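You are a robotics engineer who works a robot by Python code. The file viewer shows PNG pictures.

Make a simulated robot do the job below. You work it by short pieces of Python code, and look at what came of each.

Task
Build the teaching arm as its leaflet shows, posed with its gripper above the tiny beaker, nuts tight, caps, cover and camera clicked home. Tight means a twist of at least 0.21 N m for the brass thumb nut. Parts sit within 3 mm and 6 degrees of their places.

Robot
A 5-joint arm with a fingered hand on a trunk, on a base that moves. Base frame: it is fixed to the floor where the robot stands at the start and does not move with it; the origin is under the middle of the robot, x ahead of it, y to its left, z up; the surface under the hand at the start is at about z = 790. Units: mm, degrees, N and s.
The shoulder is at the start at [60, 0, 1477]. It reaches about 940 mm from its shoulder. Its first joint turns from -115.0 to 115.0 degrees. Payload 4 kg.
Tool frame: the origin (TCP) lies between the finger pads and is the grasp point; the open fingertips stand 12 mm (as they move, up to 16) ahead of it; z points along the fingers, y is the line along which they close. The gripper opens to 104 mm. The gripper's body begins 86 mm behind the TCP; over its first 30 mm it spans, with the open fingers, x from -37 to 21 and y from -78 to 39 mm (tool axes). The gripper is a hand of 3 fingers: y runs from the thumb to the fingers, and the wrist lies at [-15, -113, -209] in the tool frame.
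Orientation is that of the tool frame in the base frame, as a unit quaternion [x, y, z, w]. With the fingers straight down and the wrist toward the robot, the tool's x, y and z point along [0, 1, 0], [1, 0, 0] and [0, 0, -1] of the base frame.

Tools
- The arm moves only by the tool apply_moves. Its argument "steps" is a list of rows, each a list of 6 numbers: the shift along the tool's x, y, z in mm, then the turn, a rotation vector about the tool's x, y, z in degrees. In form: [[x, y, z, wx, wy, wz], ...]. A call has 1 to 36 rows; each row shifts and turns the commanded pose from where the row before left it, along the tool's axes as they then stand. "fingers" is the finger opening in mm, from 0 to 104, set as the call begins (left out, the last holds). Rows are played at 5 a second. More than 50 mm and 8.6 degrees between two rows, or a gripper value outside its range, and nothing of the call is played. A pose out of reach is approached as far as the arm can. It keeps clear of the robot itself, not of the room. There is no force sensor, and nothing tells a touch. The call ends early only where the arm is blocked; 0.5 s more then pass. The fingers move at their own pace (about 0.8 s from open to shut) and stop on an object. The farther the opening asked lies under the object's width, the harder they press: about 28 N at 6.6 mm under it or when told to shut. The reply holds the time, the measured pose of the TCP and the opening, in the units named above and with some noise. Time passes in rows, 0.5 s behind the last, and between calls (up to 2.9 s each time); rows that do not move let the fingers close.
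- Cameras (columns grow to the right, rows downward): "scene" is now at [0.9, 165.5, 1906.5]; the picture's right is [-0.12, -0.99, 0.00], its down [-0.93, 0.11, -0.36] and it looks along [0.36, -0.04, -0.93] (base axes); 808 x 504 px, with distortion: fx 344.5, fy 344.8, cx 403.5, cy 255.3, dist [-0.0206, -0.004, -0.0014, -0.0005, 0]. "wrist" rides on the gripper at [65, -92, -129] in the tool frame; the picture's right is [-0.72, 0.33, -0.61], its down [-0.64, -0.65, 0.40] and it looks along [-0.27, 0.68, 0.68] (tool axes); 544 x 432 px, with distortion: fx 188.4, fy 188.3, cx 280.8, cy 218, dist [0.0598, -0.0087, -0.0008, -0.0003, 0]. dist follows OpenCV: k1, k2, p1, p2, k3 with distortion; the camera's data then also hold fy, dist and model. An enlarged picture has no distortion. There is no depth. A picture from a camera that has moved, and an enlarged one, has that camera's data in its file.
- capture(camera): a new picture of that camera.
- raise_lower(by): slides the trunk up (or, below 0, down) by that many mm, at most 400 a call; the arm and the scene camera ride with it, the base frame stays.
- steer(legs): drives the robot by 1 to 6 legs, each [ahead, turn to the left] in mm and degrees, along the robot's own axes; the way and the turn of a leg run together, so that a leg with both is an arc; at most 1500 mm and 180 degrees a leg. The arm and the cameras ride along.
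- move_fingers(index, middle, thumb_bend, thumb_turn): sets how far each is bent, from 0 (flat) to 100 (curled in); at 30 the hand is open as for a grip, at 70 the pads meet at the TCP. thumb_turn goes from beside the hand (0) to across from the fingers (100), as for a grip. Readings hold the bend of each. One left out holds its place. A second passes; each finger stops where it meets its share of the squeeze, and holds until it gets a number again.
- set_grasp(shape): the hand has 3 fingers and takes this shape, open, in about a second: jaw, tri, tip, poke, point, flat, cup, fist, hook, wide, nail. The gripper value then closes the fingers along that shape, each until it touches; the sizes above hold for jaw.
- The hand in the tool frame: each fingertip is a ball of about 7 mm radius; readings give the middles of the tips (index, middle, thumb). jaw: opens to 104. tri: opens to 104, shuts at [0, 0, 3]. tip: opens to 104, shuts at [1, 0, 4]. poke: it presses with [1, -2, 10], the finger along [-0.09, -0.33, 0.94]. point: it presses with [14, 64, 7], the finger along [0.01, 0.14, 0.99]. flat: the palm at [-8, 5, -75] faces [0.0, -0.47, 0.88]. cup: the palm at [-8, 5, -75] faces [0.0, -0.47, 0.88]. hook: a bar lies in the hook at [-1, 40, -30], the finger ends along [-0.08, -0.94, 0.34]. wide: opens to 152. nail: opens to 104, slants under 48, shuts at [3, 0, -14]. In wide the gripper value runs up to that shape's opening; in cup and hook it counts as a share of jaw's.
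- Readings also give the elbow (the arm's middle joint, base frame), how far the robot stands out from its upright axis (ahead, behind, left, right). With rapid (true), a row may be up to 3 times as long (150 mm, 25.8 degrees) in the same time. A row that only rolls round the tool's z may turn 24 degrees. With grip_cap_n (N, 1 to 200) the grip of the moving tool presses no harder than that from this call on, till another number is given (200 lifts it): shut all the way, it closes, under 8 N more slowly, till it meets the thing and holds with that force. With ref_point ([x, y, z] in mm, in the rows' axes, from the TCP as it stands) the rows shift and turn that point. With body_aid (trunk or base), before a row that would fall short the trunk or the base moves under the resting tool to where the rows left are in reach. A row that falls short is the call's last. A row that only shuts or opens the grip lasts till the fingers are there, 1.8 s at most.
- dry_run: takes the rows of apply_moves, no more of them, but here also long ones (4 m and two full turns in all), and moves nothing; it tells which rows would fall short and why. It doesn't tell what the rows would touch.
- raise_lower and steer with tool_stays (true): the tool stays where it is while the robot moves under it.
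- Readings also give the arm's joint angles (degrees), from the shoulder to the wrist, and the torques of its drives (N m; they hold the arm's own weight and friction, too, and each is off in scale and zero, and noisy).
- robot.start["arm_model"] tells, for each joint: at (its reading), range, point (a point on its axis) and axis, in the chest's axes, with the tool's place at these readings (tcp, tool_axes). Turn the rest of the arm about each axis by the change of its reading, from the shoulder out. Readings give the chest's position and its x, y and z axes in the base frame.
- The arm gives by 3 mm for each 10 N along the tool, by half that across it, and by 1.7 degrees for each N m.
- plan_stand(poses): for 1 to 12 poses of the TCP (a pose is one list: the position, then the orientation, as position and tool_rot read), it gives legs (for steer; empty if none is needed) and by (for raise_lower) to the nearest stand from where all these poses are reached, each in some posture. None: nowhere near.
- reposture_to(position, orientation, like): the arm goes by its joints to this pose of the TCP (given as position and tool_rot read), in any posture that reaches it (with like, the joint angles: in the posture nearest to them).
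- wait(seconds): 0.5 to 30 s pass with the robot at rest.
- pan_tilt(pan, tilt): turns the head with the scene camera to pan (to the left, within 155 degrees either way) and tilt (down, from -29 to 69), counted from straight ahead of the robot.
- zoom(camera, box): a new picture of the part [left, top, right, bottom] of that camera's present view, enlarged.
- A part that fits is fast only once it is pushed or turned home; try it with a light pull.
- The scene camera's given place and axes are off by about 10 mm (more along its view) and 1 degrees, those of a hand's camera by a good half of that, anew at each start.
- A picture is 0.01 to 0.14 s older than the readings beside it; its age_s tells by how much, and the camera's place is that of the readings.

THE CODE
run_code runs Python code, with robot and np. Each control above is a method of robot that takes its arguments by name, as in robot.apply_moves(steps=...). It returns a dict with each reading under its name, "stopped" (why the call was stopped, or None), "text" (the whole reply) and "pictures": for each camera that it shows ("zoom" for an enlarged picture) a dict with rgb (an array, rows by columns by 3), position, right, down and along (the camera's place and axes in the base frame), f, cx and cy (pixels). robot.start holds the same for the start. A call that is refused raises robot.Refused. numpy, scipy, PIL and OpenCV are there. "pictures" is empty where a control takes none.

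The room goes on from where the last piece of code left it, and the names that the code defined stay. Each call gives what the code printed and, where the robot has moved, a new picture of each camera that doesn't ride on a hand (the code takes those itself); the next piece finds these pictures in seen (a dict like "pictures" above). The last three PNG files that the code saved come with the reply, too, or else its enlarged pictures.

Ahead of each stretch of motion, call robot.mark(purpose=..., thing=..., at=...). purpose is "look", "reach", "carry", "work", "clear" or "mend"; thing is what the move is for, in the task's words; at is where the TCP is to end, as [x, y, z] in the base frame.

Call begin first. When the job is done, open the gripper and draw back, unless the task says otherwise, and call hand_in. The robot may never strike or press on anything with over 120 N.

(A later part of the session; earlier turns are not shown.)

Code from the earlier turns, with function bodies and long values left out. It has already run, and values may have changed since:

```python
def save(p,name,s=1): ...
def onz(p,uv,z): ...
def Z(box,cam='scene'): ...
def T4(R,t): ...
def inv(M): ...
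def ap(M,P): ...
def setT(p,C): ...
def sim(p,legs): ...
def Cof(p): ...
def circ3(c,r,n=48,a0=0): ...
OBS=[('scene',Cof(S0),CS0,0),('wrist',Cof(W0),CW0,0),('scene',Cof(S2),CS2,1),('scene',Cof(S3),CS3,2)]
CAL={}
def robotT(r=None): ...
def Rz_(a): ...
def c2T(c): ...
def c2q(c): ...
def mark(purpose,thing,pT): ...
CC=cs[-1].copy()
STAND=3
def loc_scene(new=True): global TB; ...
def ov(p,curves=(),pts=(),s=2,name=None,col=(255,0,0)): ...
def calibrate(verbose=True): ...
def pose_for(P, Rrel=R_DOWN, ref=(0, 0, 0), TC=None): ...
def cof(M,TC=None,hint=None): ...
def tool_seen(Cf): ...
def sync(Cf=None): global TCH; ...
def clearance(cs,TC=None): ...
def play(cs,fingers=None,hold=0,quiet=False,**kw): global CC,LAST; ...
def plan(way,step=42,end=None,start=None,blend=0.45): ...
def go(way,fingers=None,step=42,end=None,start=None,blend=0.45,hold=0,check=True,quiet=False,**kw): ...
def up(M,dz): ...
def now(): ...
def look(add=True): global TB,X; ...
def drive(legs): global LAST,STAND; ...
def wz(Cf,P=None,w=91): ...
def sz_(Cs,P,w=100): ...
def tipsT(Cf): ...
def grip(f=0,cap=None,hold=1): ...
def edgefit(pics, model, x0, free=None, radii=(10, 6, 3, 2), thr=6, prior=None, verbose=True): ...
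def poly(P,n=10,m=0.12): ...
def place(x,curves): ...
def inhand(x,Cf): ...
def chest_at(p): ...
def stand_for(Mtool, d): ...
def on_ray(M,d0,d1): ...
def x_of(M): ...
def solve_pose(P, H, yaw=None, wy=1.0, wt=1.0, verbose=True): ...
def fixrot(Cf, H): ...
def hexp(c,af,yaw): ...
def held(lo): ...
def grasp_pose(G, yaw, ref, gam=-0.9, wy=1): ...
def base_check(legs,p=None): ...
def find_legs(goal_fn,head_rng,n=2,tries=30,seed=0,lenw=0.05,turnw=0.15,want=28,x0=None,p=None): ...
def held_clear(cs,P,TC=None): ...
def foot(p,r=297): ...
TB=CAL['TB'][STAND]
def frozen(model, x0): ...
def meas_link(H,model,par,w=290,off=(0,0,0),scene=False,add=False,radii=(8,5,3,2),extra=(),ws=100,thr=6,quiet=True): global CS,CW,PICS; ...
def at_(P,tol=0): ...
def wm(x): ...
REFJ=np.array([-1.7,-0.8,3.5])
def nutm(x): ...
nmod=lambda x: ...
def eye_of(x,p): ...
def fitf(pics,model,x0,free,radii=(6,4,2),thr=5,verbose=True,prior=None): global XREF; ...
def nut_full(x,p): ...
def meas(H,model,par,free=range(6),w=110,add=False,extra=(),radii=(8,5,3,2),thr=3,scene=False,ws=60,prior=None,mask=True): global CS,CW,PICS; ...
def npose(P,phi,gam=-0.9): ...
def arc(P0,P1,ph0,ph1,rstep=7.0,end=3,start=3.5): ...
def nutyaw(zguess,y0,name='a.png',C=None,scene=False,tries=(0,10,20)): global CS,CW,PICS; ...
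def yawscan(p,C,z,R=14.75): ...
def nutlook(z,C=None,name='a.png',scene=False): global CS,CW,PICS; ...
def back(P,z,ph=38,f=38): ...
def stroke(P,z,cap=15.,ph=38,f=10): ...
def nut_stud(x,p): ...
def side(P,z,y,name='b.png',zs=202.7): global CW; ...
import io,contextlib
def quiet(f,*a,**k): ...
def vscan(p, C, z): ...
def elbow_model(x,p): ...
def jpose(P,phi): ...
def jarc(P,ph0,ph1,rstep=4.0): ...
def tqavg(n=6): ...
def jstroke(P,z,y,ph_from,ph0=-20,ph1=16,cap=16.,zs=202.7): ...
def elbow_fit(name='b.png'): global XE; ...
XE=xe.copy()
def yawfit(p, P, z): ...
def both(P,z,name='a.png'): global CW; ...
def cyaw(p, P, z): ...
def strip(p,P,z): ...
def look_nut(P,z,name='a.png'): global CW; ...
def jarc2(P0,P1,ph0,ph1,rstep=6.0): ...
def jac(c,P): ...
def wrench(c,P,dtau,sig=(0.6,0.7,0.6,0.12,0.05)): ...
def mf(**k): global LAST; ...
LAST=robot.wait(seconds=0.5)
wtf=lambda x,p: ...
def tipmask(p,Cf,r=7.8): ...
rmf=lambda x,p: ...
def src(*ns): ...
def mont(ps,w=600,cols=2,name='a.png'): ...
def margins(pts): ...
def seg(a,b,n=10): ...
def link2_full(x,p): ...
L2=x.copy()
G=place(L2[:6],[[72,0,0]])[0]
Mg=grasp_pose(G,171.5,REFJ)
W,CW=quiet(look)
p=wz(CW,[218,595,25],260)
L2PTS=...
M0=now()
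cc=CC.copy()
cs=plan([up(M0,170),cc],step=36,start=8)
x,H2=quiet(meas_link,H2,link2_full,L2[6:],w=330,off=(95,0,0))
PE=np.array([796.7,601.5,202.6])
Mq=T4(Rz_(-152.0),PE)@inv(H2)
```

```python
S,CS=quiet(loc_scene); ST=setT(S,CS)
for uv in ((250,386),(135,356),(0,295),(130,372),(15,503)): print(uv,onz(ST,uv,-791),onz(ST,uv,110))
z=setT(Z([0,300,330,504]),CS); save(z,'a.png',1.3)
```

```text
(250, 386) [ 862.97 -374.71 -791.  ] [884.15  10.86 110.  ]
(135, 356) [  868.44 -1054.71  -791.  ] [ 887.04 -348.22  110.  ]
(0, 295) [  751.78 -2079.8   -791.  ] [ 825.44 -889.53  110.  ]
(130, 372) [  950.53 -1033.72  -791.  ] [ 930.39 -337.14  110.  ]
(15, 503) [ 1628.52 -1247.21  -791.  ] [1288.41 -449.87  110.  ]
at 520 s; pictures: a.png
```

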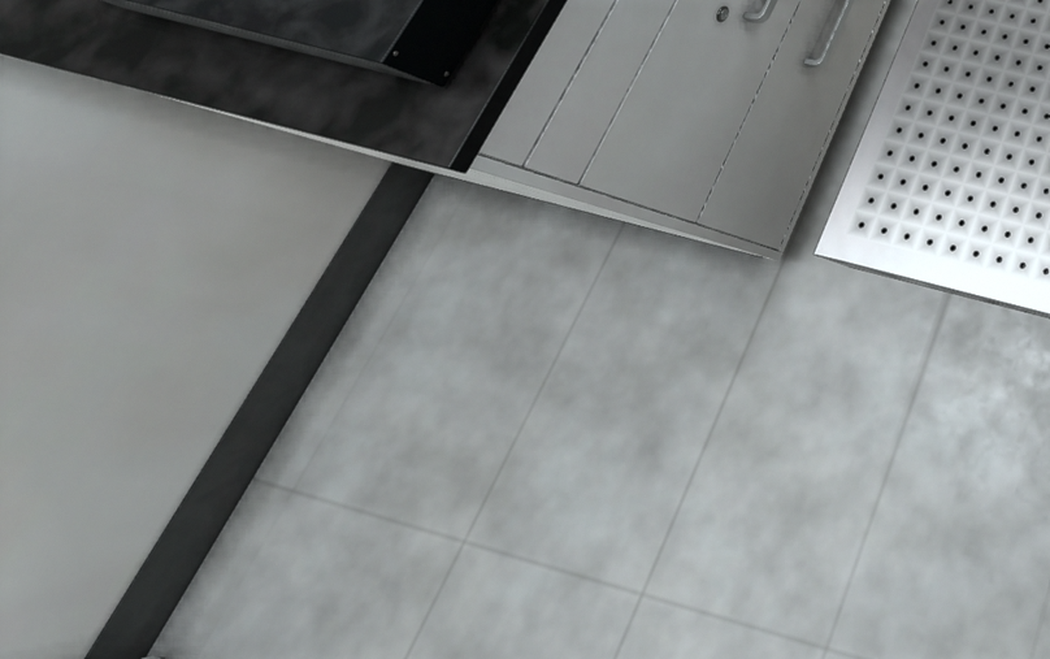

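```python
legs=find_legs(on_ray(Mq,470,565),(93,135),n=2,tries=6,want=24,x0=[[-406,-105],[-443,2]])
pts=sim(robotT(),[[a/10,t/10] for a,t in legs for _ in range(10)]); print(np.round(margins(pts)[0]))
for p_ in pts[::2]:
    TC=chest_at(p_); Q=ap(TC@c2T(CC),ap(H2,L2PTS)); print(Q[[0,-1]].round().tolist(),held_clear([CC],ap(H2,L2PTS),TC)['leaflet'])
```

```text
legs [[-464.8, -112.4], [-398.0, 12.2]] ({'leg': 14, 'column': 58, 'bench': 33}, array([1140.91,  -50.79, -267.44])) miss [-1.09  2.2 ]
[ 21.  44.  78. 119. 143. 138. 128. 114.  96.  74.  54.  39.  29.  24.  21.  19.  19.  24.  35.  50.]
[[442.0, 795.0, 344.0], [354.0, 607.0, 341.0]] 127
[[636.0, 952.0, 344.0], [483.0, 811.0, 341.0]] 160
[[875.0, 1022.0, 344.0], [680.0, 951.0, 341.0]] 326
[[1122.0, 996.0, 344.0], [915.0, 1004.0, 341.0]] 510
[[1341.0, 876.0, 344.0], [1153.0, 964.0, 341.0]] 680
[[1413.0, 753.0, 344.0], [1243.0, 872.0, 341.0]] 729
[[1384.0, 685.0, 344.0], [1209.0, 796.0, 341.0]] 680
[[1358.0, 615.0, 344.0], [1178.0, 719.0, 341.0]] 641
[[1334.0, 544.0, 344.0], [1150.0, 640.0, 341.0]] 614
[[1314.0, 473.0, 344.0], [1126.0, 561.0, 341.0]] 591
at 520 s; pictures: none, as the robot has not moved
```

```python
drive(legs); held(15)
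def reloc_scene():
    global S,CS,TB
    S,CS=loc_scene(); OBS.append(('scene',Cof(S),CS,STAND)); calibrate(False); TB=CAL['TB'][STAND]; sync(); print('robot',robotT(),'res',CAL['res'][-1])
reloc_scene()
W=robot.capture(camera='wrist')['pictures']['wrist']; save(W,'b.png',1.5)
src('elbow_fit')
```

```text
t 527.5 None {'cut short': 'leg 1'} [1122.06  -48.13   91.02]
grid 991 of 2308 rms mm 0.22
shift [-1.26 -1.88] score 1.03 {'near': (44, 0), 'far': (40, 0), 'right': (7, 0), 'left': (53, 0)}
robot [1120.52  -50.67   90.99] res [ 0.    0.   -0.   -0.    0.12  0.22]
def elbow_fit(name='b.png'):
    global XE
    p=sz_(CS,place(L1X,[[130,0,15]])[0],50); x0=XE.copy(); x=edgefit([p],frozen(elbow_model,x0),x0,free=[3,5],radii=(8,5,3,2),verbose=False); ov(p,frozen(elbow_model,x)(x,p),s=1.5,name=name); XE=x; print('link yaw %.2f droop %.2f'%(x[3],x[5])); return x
at 528 s; pictures: scene, b.png
```

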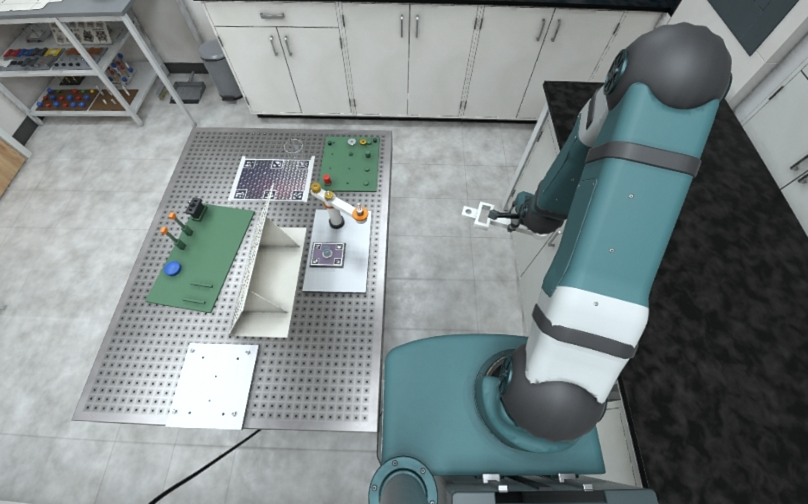

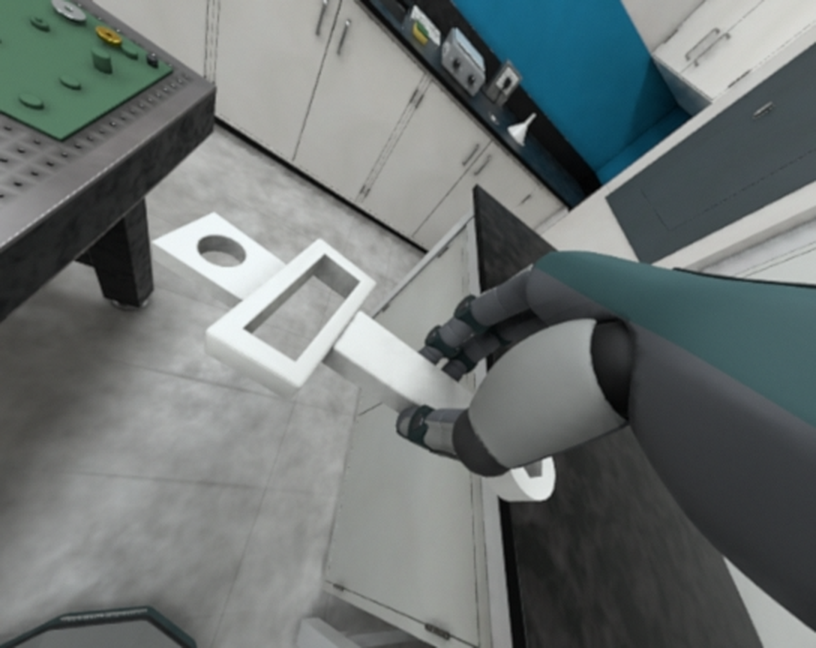

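```python
print(LAST['text'])
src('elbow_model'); print(XE)
xe=elbow_fit(); print(place(xe[:6],[[130,0,0]]))
M=solve_pose(PE,H2,yaw=None); print(cof(M),c2q(cof(M)))
M=solve_pose(PE,H2,yaw=-152.0); print(cof(M))
```

```text
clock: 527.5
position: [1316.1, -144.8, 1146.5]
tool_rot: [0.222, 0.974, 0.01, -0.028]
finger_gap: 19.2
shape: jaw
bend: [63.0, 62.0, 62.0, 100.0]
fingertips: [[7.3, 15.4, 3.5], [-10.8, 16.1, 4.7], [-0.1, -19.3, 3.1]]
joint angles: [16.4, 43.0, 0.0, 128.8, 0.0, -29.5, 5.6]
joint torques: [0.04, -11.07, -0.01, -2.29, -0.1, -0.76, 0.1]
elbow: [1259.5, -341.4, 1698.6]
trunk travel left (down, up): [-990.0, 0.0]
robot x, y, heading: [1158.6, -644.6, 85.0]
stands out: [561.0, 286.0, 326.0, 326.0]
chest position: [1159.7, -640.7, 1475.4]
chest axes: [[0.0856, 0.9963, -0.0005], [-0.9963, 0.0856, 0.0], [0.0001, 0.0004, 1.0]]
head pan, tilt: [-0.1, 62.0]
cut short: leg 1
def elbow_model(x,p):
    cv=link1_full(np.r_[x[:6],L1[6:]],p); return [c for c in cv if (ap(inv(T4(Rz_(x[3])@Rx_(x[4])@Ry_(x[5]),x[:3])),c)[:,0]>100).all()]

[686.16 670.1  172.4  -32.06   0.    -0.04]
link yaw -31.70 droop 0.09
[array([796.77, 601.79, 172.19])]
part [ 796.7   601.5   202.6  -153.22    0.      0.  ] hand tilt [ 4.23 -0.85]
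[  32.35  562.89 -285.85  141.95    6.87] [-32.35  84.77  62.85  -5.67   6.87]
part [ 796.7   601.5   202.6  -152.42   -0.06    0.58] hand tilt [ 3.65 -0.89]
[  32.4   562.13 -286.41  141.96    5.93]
at 528 s; pictures: b.png
```

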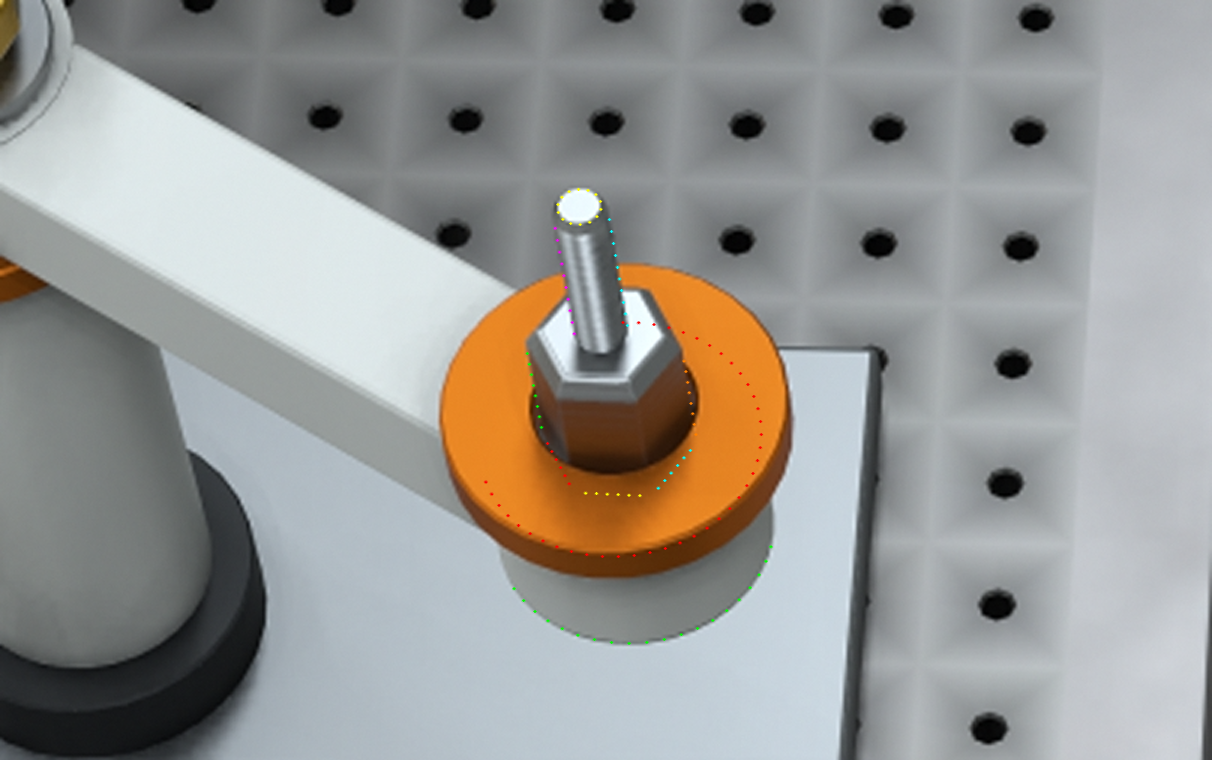

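```python
PE=np.array([796.75,601.6,202.6])
M=solve_pose(PE+[0,0,64],H2,yaw=-151.9,wy=0.6)
cm=cof(up(M,45)); cm[0]-=9; cm[1]-=25
cs=plan([cm,M],step=42,end=10)
print(clearance(cs),held_clear(cs,ap(H2,L2PTS)))
mark('carry','link 2',M[:3,3]-[0,0,64])
play(cs); held(15)
def estud(z0=200): return [circ3([PE[0],PE[1],230.4],3.1,14),circ3([PE[0],PE[1],180.3],25,40)]
x,H2=quiet(meas_link,H2,link2_full,L2[6:],w=400,off=(70,0,-10),scene=True,ws=110,extra=estud(),add=True)
print(x_of(H2))
```

```text
part [ 796.75  601.6   266.6  -152.69   -0.04    0.39] hand tilt [ 3.84 -0.88]
{'link1': (88, 'palm')} {'leaflet': 80, 'post': 100, 'bigbeaker': 444, 'pins': 488, 'beaker': 185, 'link1': 16}
t 531.1 rows 15 gap 19.3 dq [-0.23 -0.87  1.04 -0.22  0.06] tq [ -0.58 -16.19  -4.82  -0.91   0.16] tips [[5.3, 16.4, 3.4], [-11.2, 16.5, 3.4], [1.1, -19.0, 3.1]]
part [ 794.67  599.44  273.07 -152.25   -0.91    1.44]
[ -73.01   -2.11  -14.35 -179.07   -0.01 -174.72]
at 531 s; pictures: scene, a.png, b.png
```

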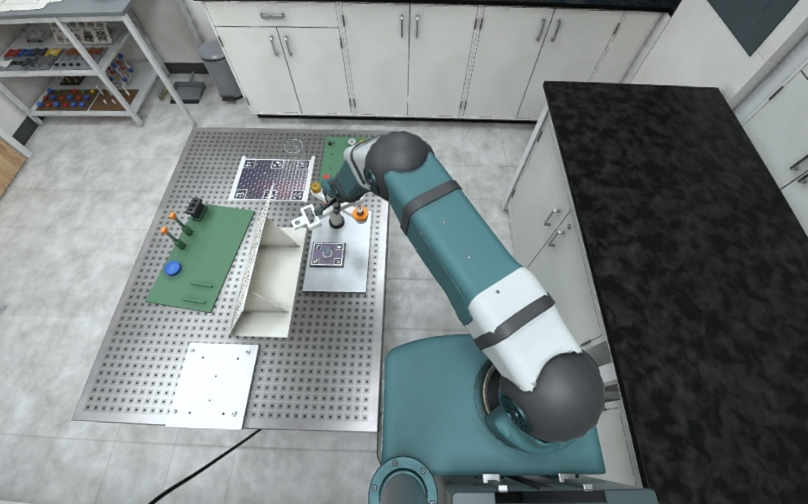

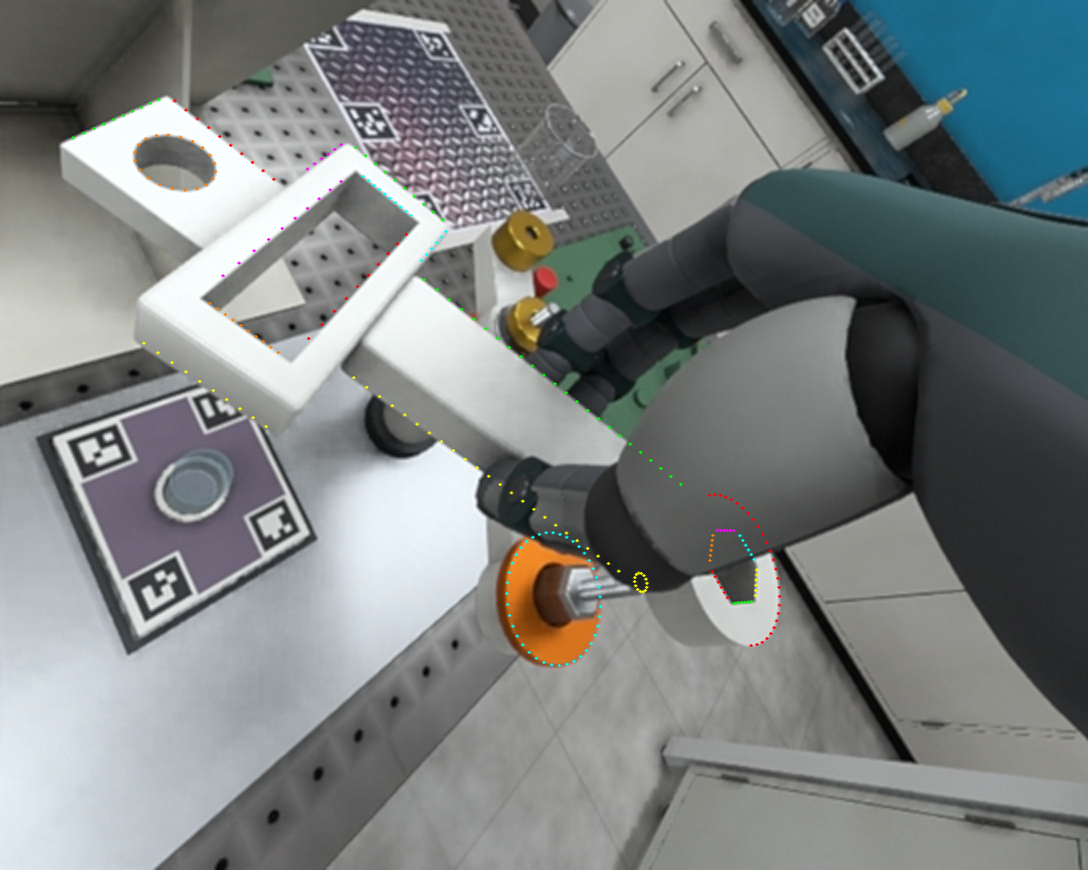

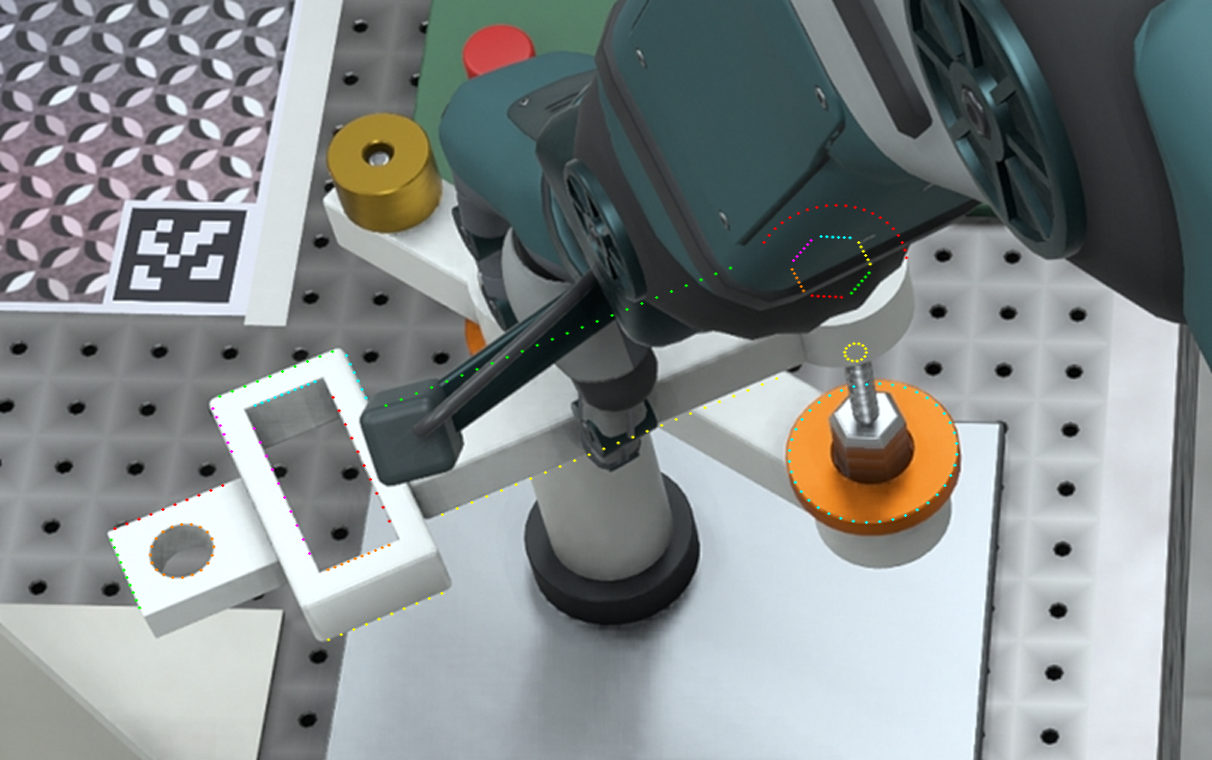

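```python
Hc=fixrot(CW,H2)
M1=solve_pose(PE+[0,0,56],Hc,yaw=-151.9,wy=0.6); M2=solve_pose(PE+[0,0,22],Hc,yaw=-151.9,wy=0.6)
go([M1,M2],step=16,end=6,blend=0.3)
x,H2=quiet(meas_link,H2,link2_full,L2[6:],w=400,off=(70,0,-10),scene=True,ws=110,extra=estud())
print(x_of(H2))
pz=wz(CW,PE+[0,0,5],110); ov(pz,frozen(link2_full,x)(x,pz)+estud()+poly(hexp([PE[0],PE[1],196.5],20,-2),6),name='c.png')
```

```text
part [ 796.75  601.6   258.6  -153.5    -0.09    0.8 ] hand tilt [ 4.49 -0.07]
part [ 796.75  601.6   224.6  -153.5    -0.09    0.8 ] hand tilt [ 4.49 -0.07]
clear {'post': (95, 'palm'), 'link1': (55, 'palm')}
t 532.4 rows 4 gap 19.1 dq [-0.34 -0.91  0.82  0.4   0.08] tq [ -0.24 -16.63  -4.82  -0.9    0.12] tips [[3.9, 17.6, 4.1], [-10.2, 16.1, 2.6], [1.1, -19.0, 3.1]]
part [ 798.93  596.8   226.53 -155.56   -7.82    1.62]
[ -74.9    -7.94  -15.95 -177.6     8.13 -174.05]
at 532 s; pictures: scene, a.png, b.png, c.png
```

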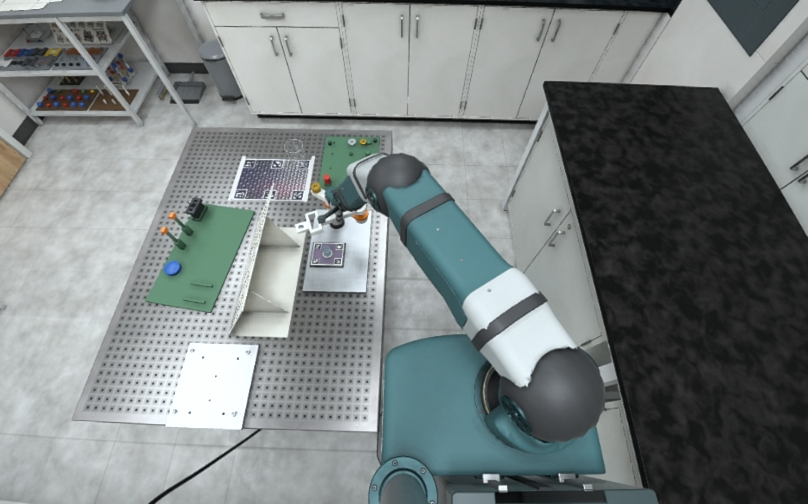

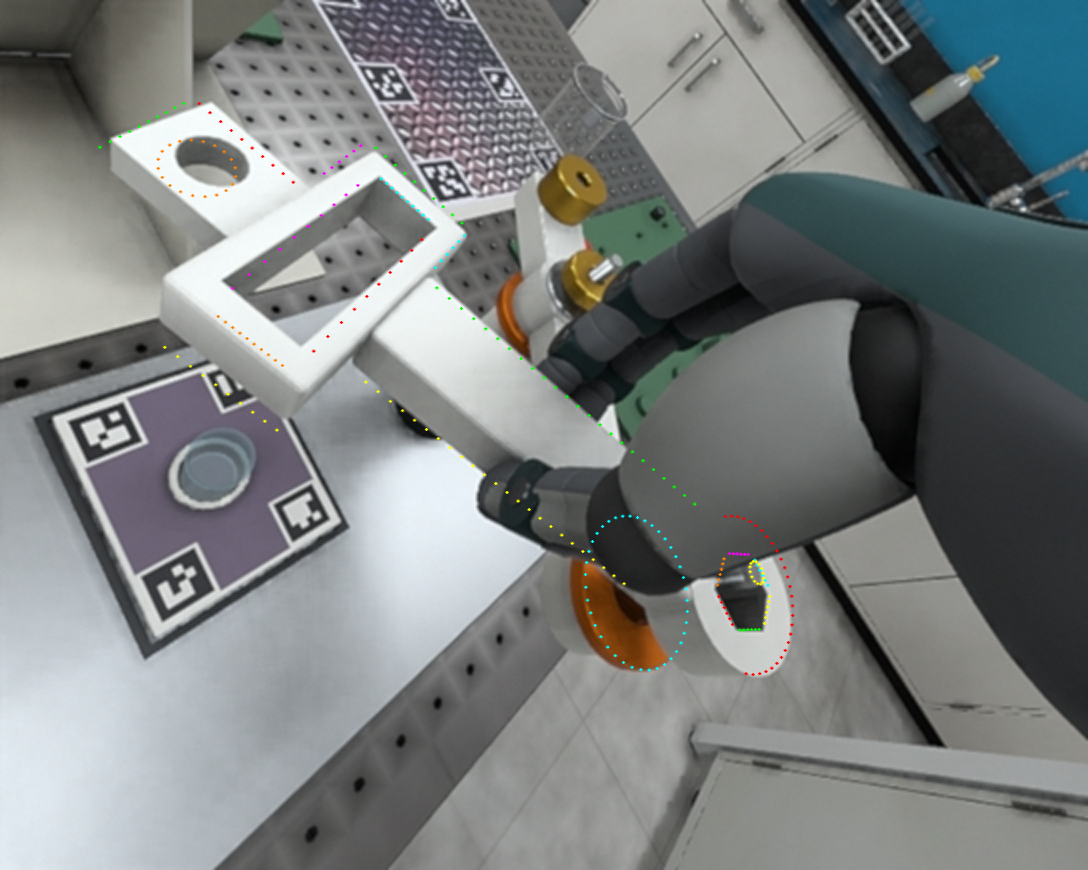

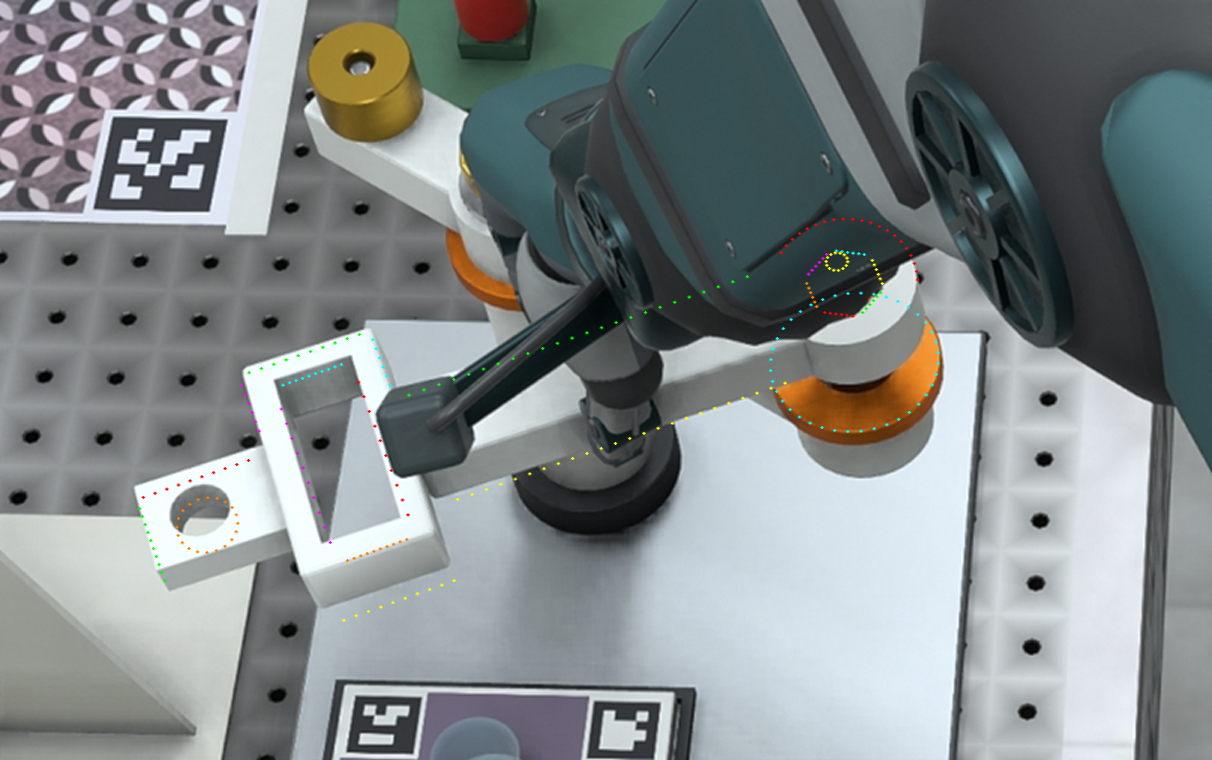

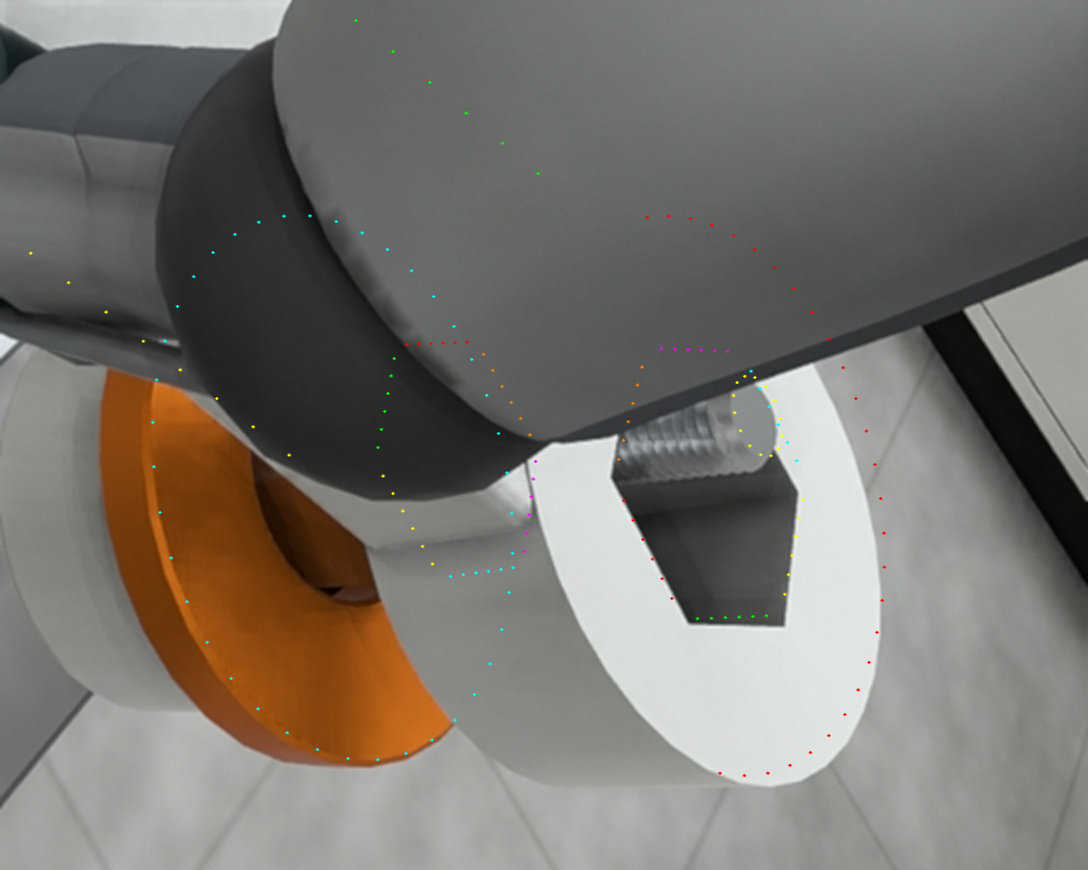

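```python
def refit(pics,model,x0,starts,thr=6,radii=(8,5,3,2)):
    best=None
    for d in starts:
        xs=x0.copy(); xs[:6]+=d
        m=frozen(model,xs); xx=edgefit(pics,m,xs,free=range(6),radii=radii,thr=thr,verbose=False)
        b=io.StringIO()
        with contextlib.redirect_stdout(b): xx=edgefit(pics,frozen(model,xx.copy()),xx,free=range(6),radii=(2,),thr=thr)
        n=int(b.getvalue().split('inl')[1].split('/')[0])
        if best is None or n>best[0]: best=(n,xx)
    print('best',best[0],best[1][:6]); return best[1]
def about(x0,dyaw,dp,dr=0,g=72):
    xs=x0.copy(); xs[3]+=dyaw; xs[5]+=dp; xs[4]+=dr
    return np.r_[place(x0[:6],[[g,0,-11]])[0]-place(xs[:6],[[g,0,-11]])[0],dyaw,dr,dp]
x0=np.r_[x_of(now()@Hc),L2[6:]]; print(x0[:6])
x=refit(PICS,link2_full,x0,[about(x0,a,b) for a in (-6,-4,-2,0) for b in (-1,1,3)])
ov(PICS[0],link2_full(x,PICS[0]),name='a.png'); ov(PICS[1],link2_full(x,PICS[1]),s=1.5,name='b.png'); H2=inhand(x,CW); print(x_of(H2),tipsT(CW))
```

```text
[ 794.52  601.    224.83 -153.5    -0.09    0.8 ]
best 311 [ 798.21  595.54  226.91 -158.57    0.24    2.38]
[ -73.65   -8.72  -16.24 -173.99    0.31 -173.35] [[716.1  582.53 212.4 ]
 [729.37 587.74 212.84]
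 [735.52 551.38 213.25]]
at 532 s; pictures: a.png, b.png
```

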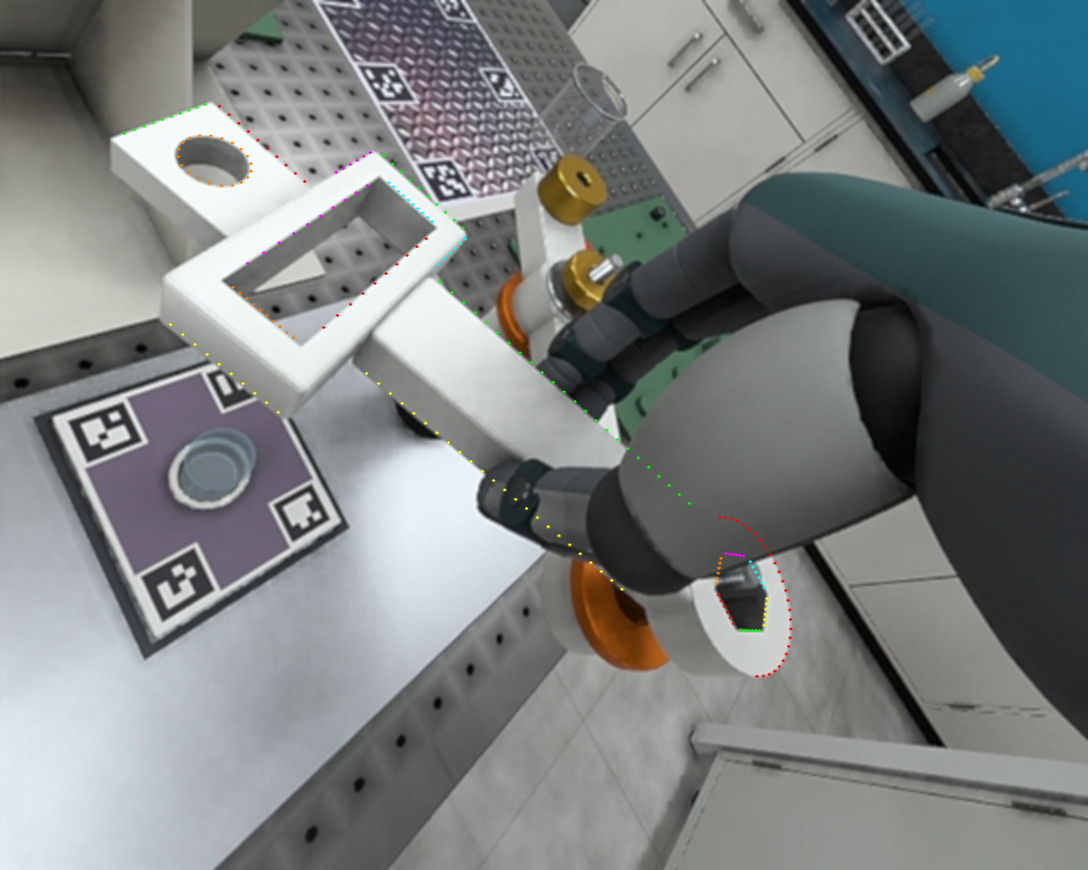

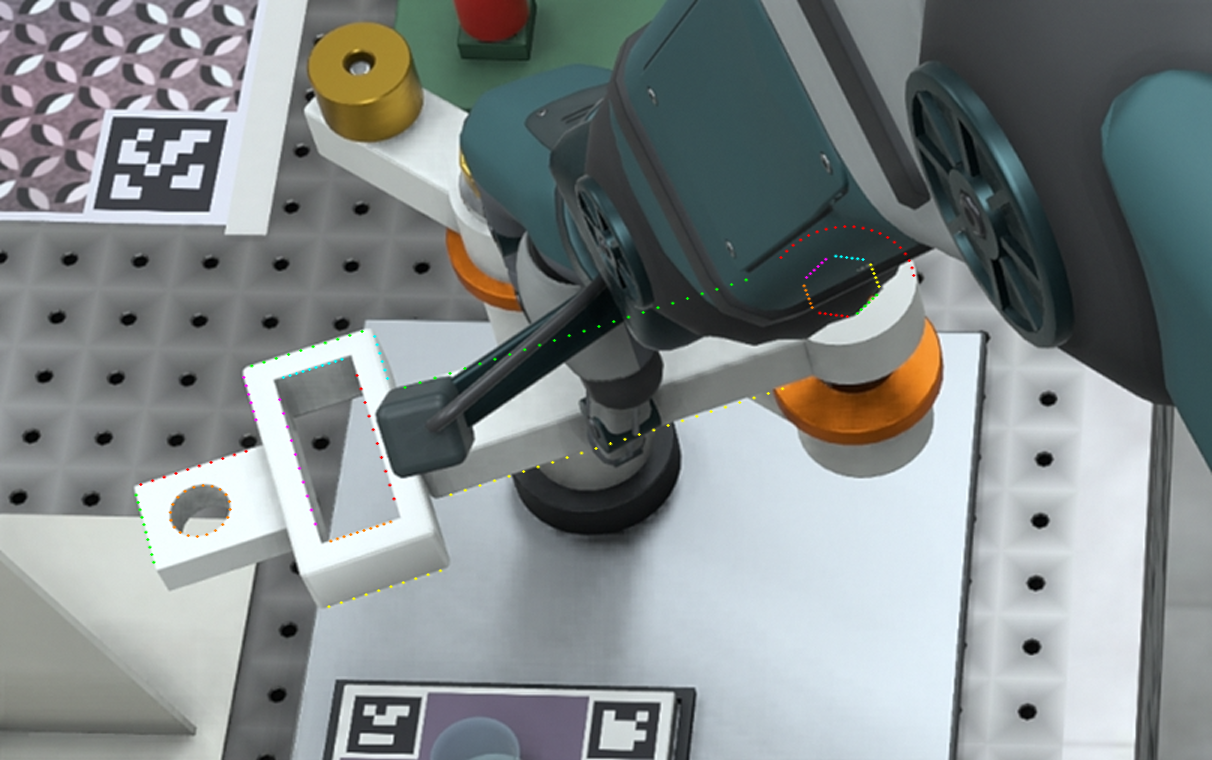

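```python
def m2(starts=((0,0),),scene=True,extra=None,w=400):
    global x,H2,CW,CS,PICS
    W,CW=quiet(look,False); x0=np.r_[x_of(tool_seen(CW)@H2),L2[6:]]; c=place(x0[:6],[(70,0,-10)])[0]; PICS=[wz(CW,c,w)]
    if scene: CS=quiet(loc_scene)[1]; PICS.append(sz_(CS,c,110))
    x=refit(PICS,link2_full,x0,[about(x0,a,b) for a,b in starts]); H2=inhand(x,CW); print('in hand',x_of(H2))
    ex=estud() if extra is None else extra
    ov(PICS[0],link2_full(x,PICS[0])+ex,name='a.png')
    if scene: ov(PICS[1],link2_full(x,PICS[1])+ex,s=1.5,name='b.png')
d=np.array([np.cos(np.radians(-65)),np.sin(np.radians(-65)),0])*9
Mn=pose_for(now()[:3,3]+d,Rz_(-CC[0])@(c2T(CC)[:3,:3]))
mark('mend','link 2',Mn[:3,3])
go([Mn],step=5,end=3,start=3)
m2([(a,b) for a in (0,2,4,6,8) for b in (0,2)])
```

```text
clear {'post': (95, 'palm'), 'link1': (56, 'palm')}
t 534.0 rows 3 gap 19.4 dq [-0.33 -0.97  1.1   0.17  0.18] tq [  0.66 -16.03  -4.28  -0.62   0.05] tips [[3.9, 17.6, 4.1], [-10.3, 18.3, 4.4], [-1.5, -19.6, 3.7]]
best 254 [ 799.64  595.65  225.91 -151.92    1.01    1.8 ]
in hand [ -75.93    0.64  -15.65  179.5    -1.   -173.88]
at 534 s; pictures: scene, a.png, b.png
```

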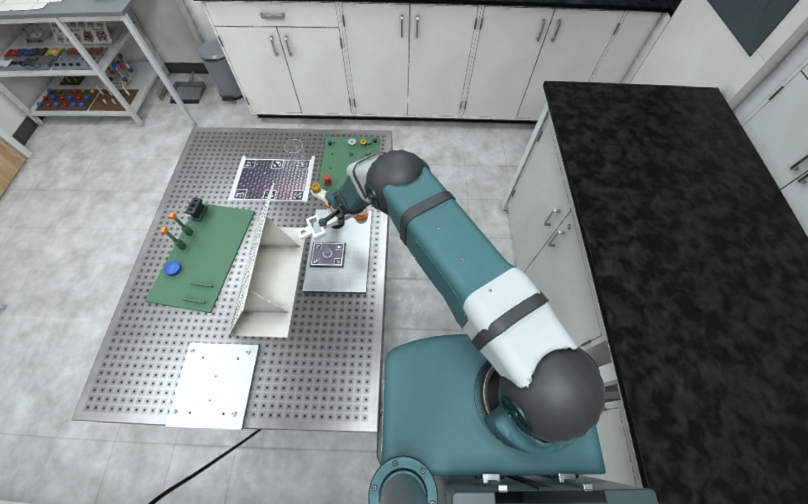

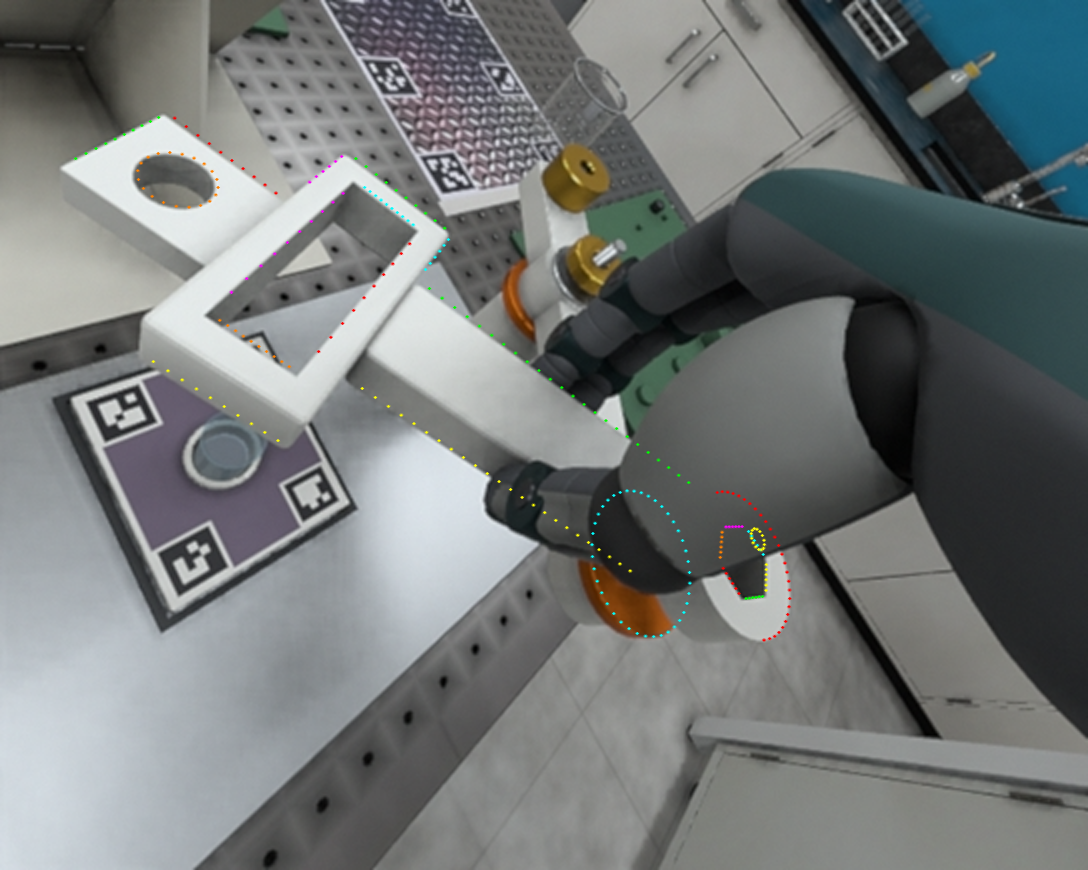

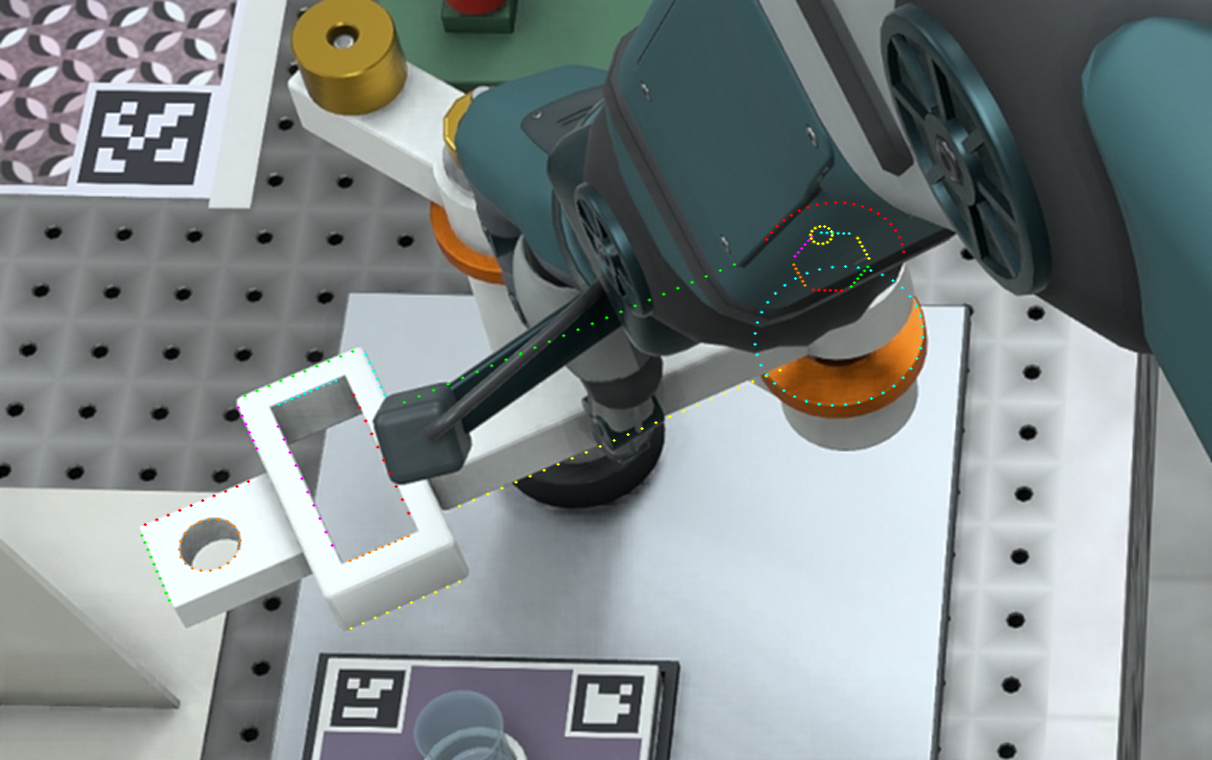

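```python
def tshift(d): return pose_for(now()[:3,3]+np.array(d,float),Rz_(-CC[0])@(c2T(CC)[:3,:3]))
Mn=tshift([-3.2,6.3,-3.5]); mark('carry','link 2',Mn[:3,3]-[0,0,20])
go([Mn],step=4,end=2.5,start=2.5)
m2([(a,b) for a in (1,-1,-3,-5) for b in (0,1.5)])
```

```text
clear {'post': (94, 'palm'), 'link1': (54, 'palm')}
t 535.0 rows 3 gap 19.4 dq [-0.3  -0.94  0.95  0.19  0.18] tq [  0.36 -15.9   -5.28  -0.79   0.1 ] tips [[3.9, 17.6, 4.1], [-9.7, 17.1, 4.0], [-0.7, -19.0, 3.7]]
best 282 [ 797.86  599.23  222.6  -154.26    1.      2.08]
in hand [ -75.16   -2.54  -15.91 -178.23   -0.8  -173.61]
at 535 s; pictures: scene, a.png, b.png
```

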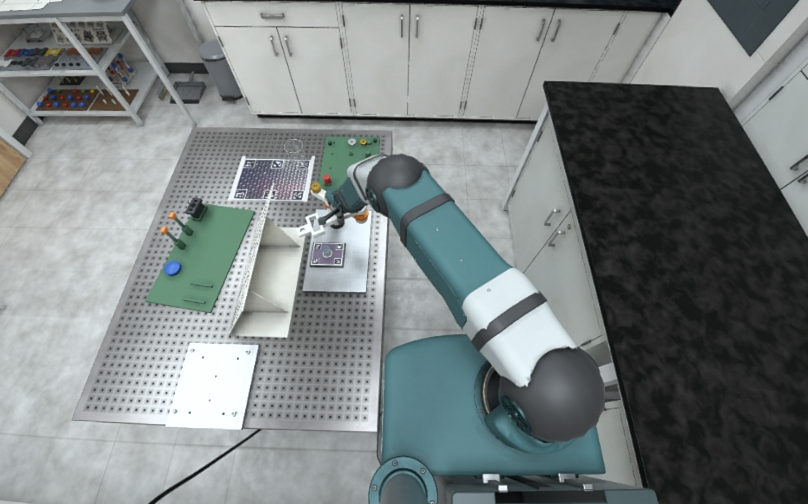

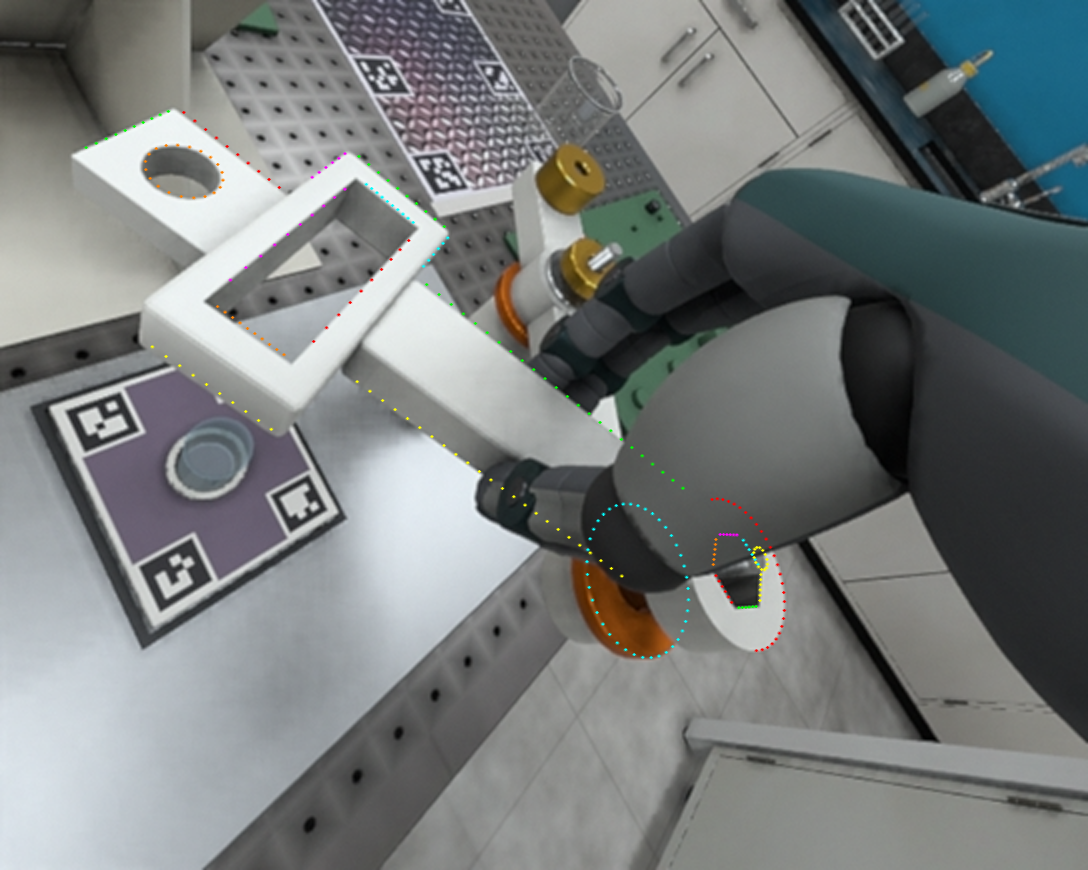

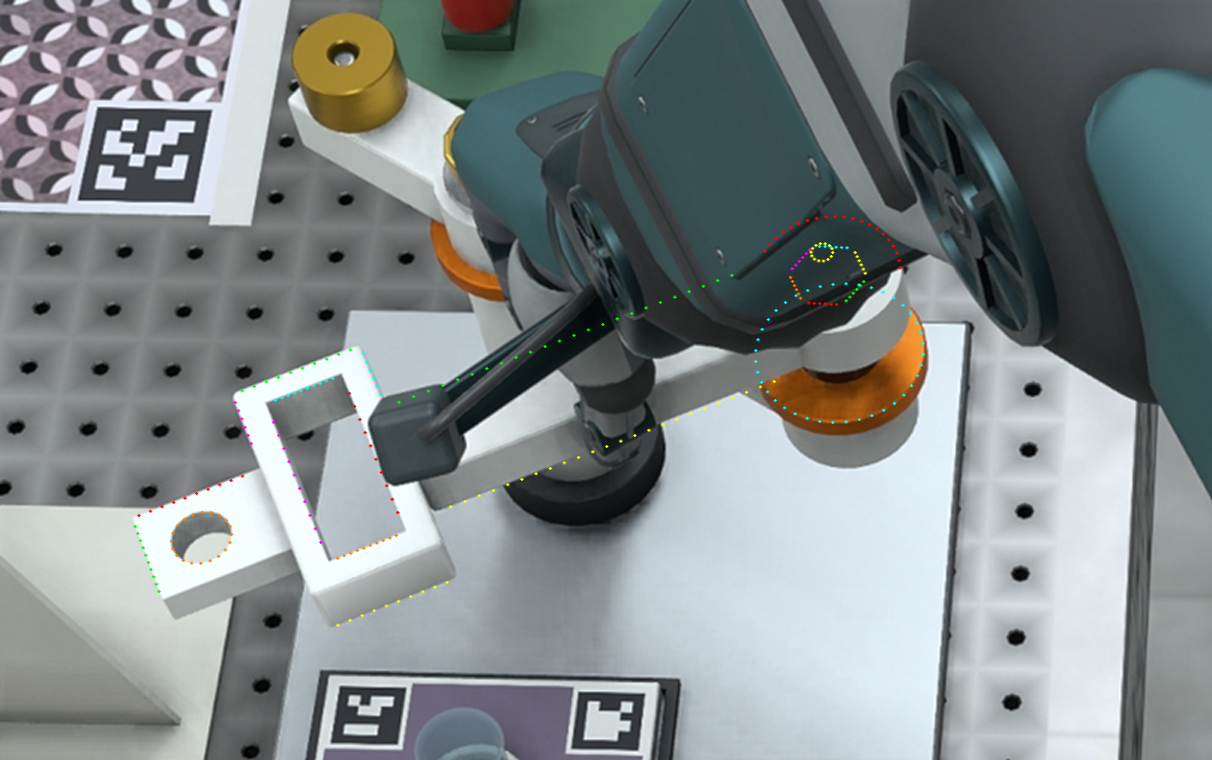

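```python
Hc=fixrot(CW,H2)
Mq=T4(Rz_(-150.7),PE)@inv(Hc); print(stand_for(Mq,540),robotT())
legs=find_legs(on_ray(Mq,480,570),(55,95),n=1,tries=6,want=20)
legs2=find_legs(on_ray(Mq,480,570),(55,95),n=2,tries=6,want=20)
Mu=up(now(),52); cu=cof(Mu)
pts=sim(robotT(),[[a/10,t/10] for a,t in legs for _ in range(10)])
for p_ in pts[::2]: print(held_clear([cu],ap(H2,L2PTS),chest_at(p_)),ap(chest_at(p_)@c2T(cu),ap(H2,L2PTS))[:,2].min())
```

```text
[1163.6    64.12] [1121.29  -51.26   90.98]
legs [[72.0, -21.4]] ({'leg': 20, 'column': 96, 'bench': 24}, array([1133.38,   19.26,   69.56])) miss [0.03 0.  ]
legs [[31.9, -11.3], [43.2, -5.9]] ({'leg': 20, 'column': 103, 'bench': 22}, array([1133.77,   22.57,   73.78])) miss [0.02 0.  ]
{'leaflet': 104, 'post': 83, 'bigbeaker': 431, 'pins': 507, 'beaker': 186, 'link1': 42} 245.28142906015933
{'leaflet': 150, 'post': 61, 'bigbeaker': 412, 'pins': 549, 'beaker': 189, 'link1': 40} 245.28142906015938
{'leaflet': 199, 'post': 64, 'bigbeaker': 408, 'pins': 600, 'beaker': 208, 'link1': 28} 245.2814290601592
{'leaflet': 255, 'post': 105, 'bigbeaker': 413, 'pins': 656, 'beaker': 245, 'link1': 57} 245.28142906015933
{'leaflet': 316, 'post': 155, 'bigbeaker': 428, 'pins': 715, 'beaker': 291, 'link1': 106} 245.28142906015933
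at 535 s; pictures: none, as the robot has not moved
```

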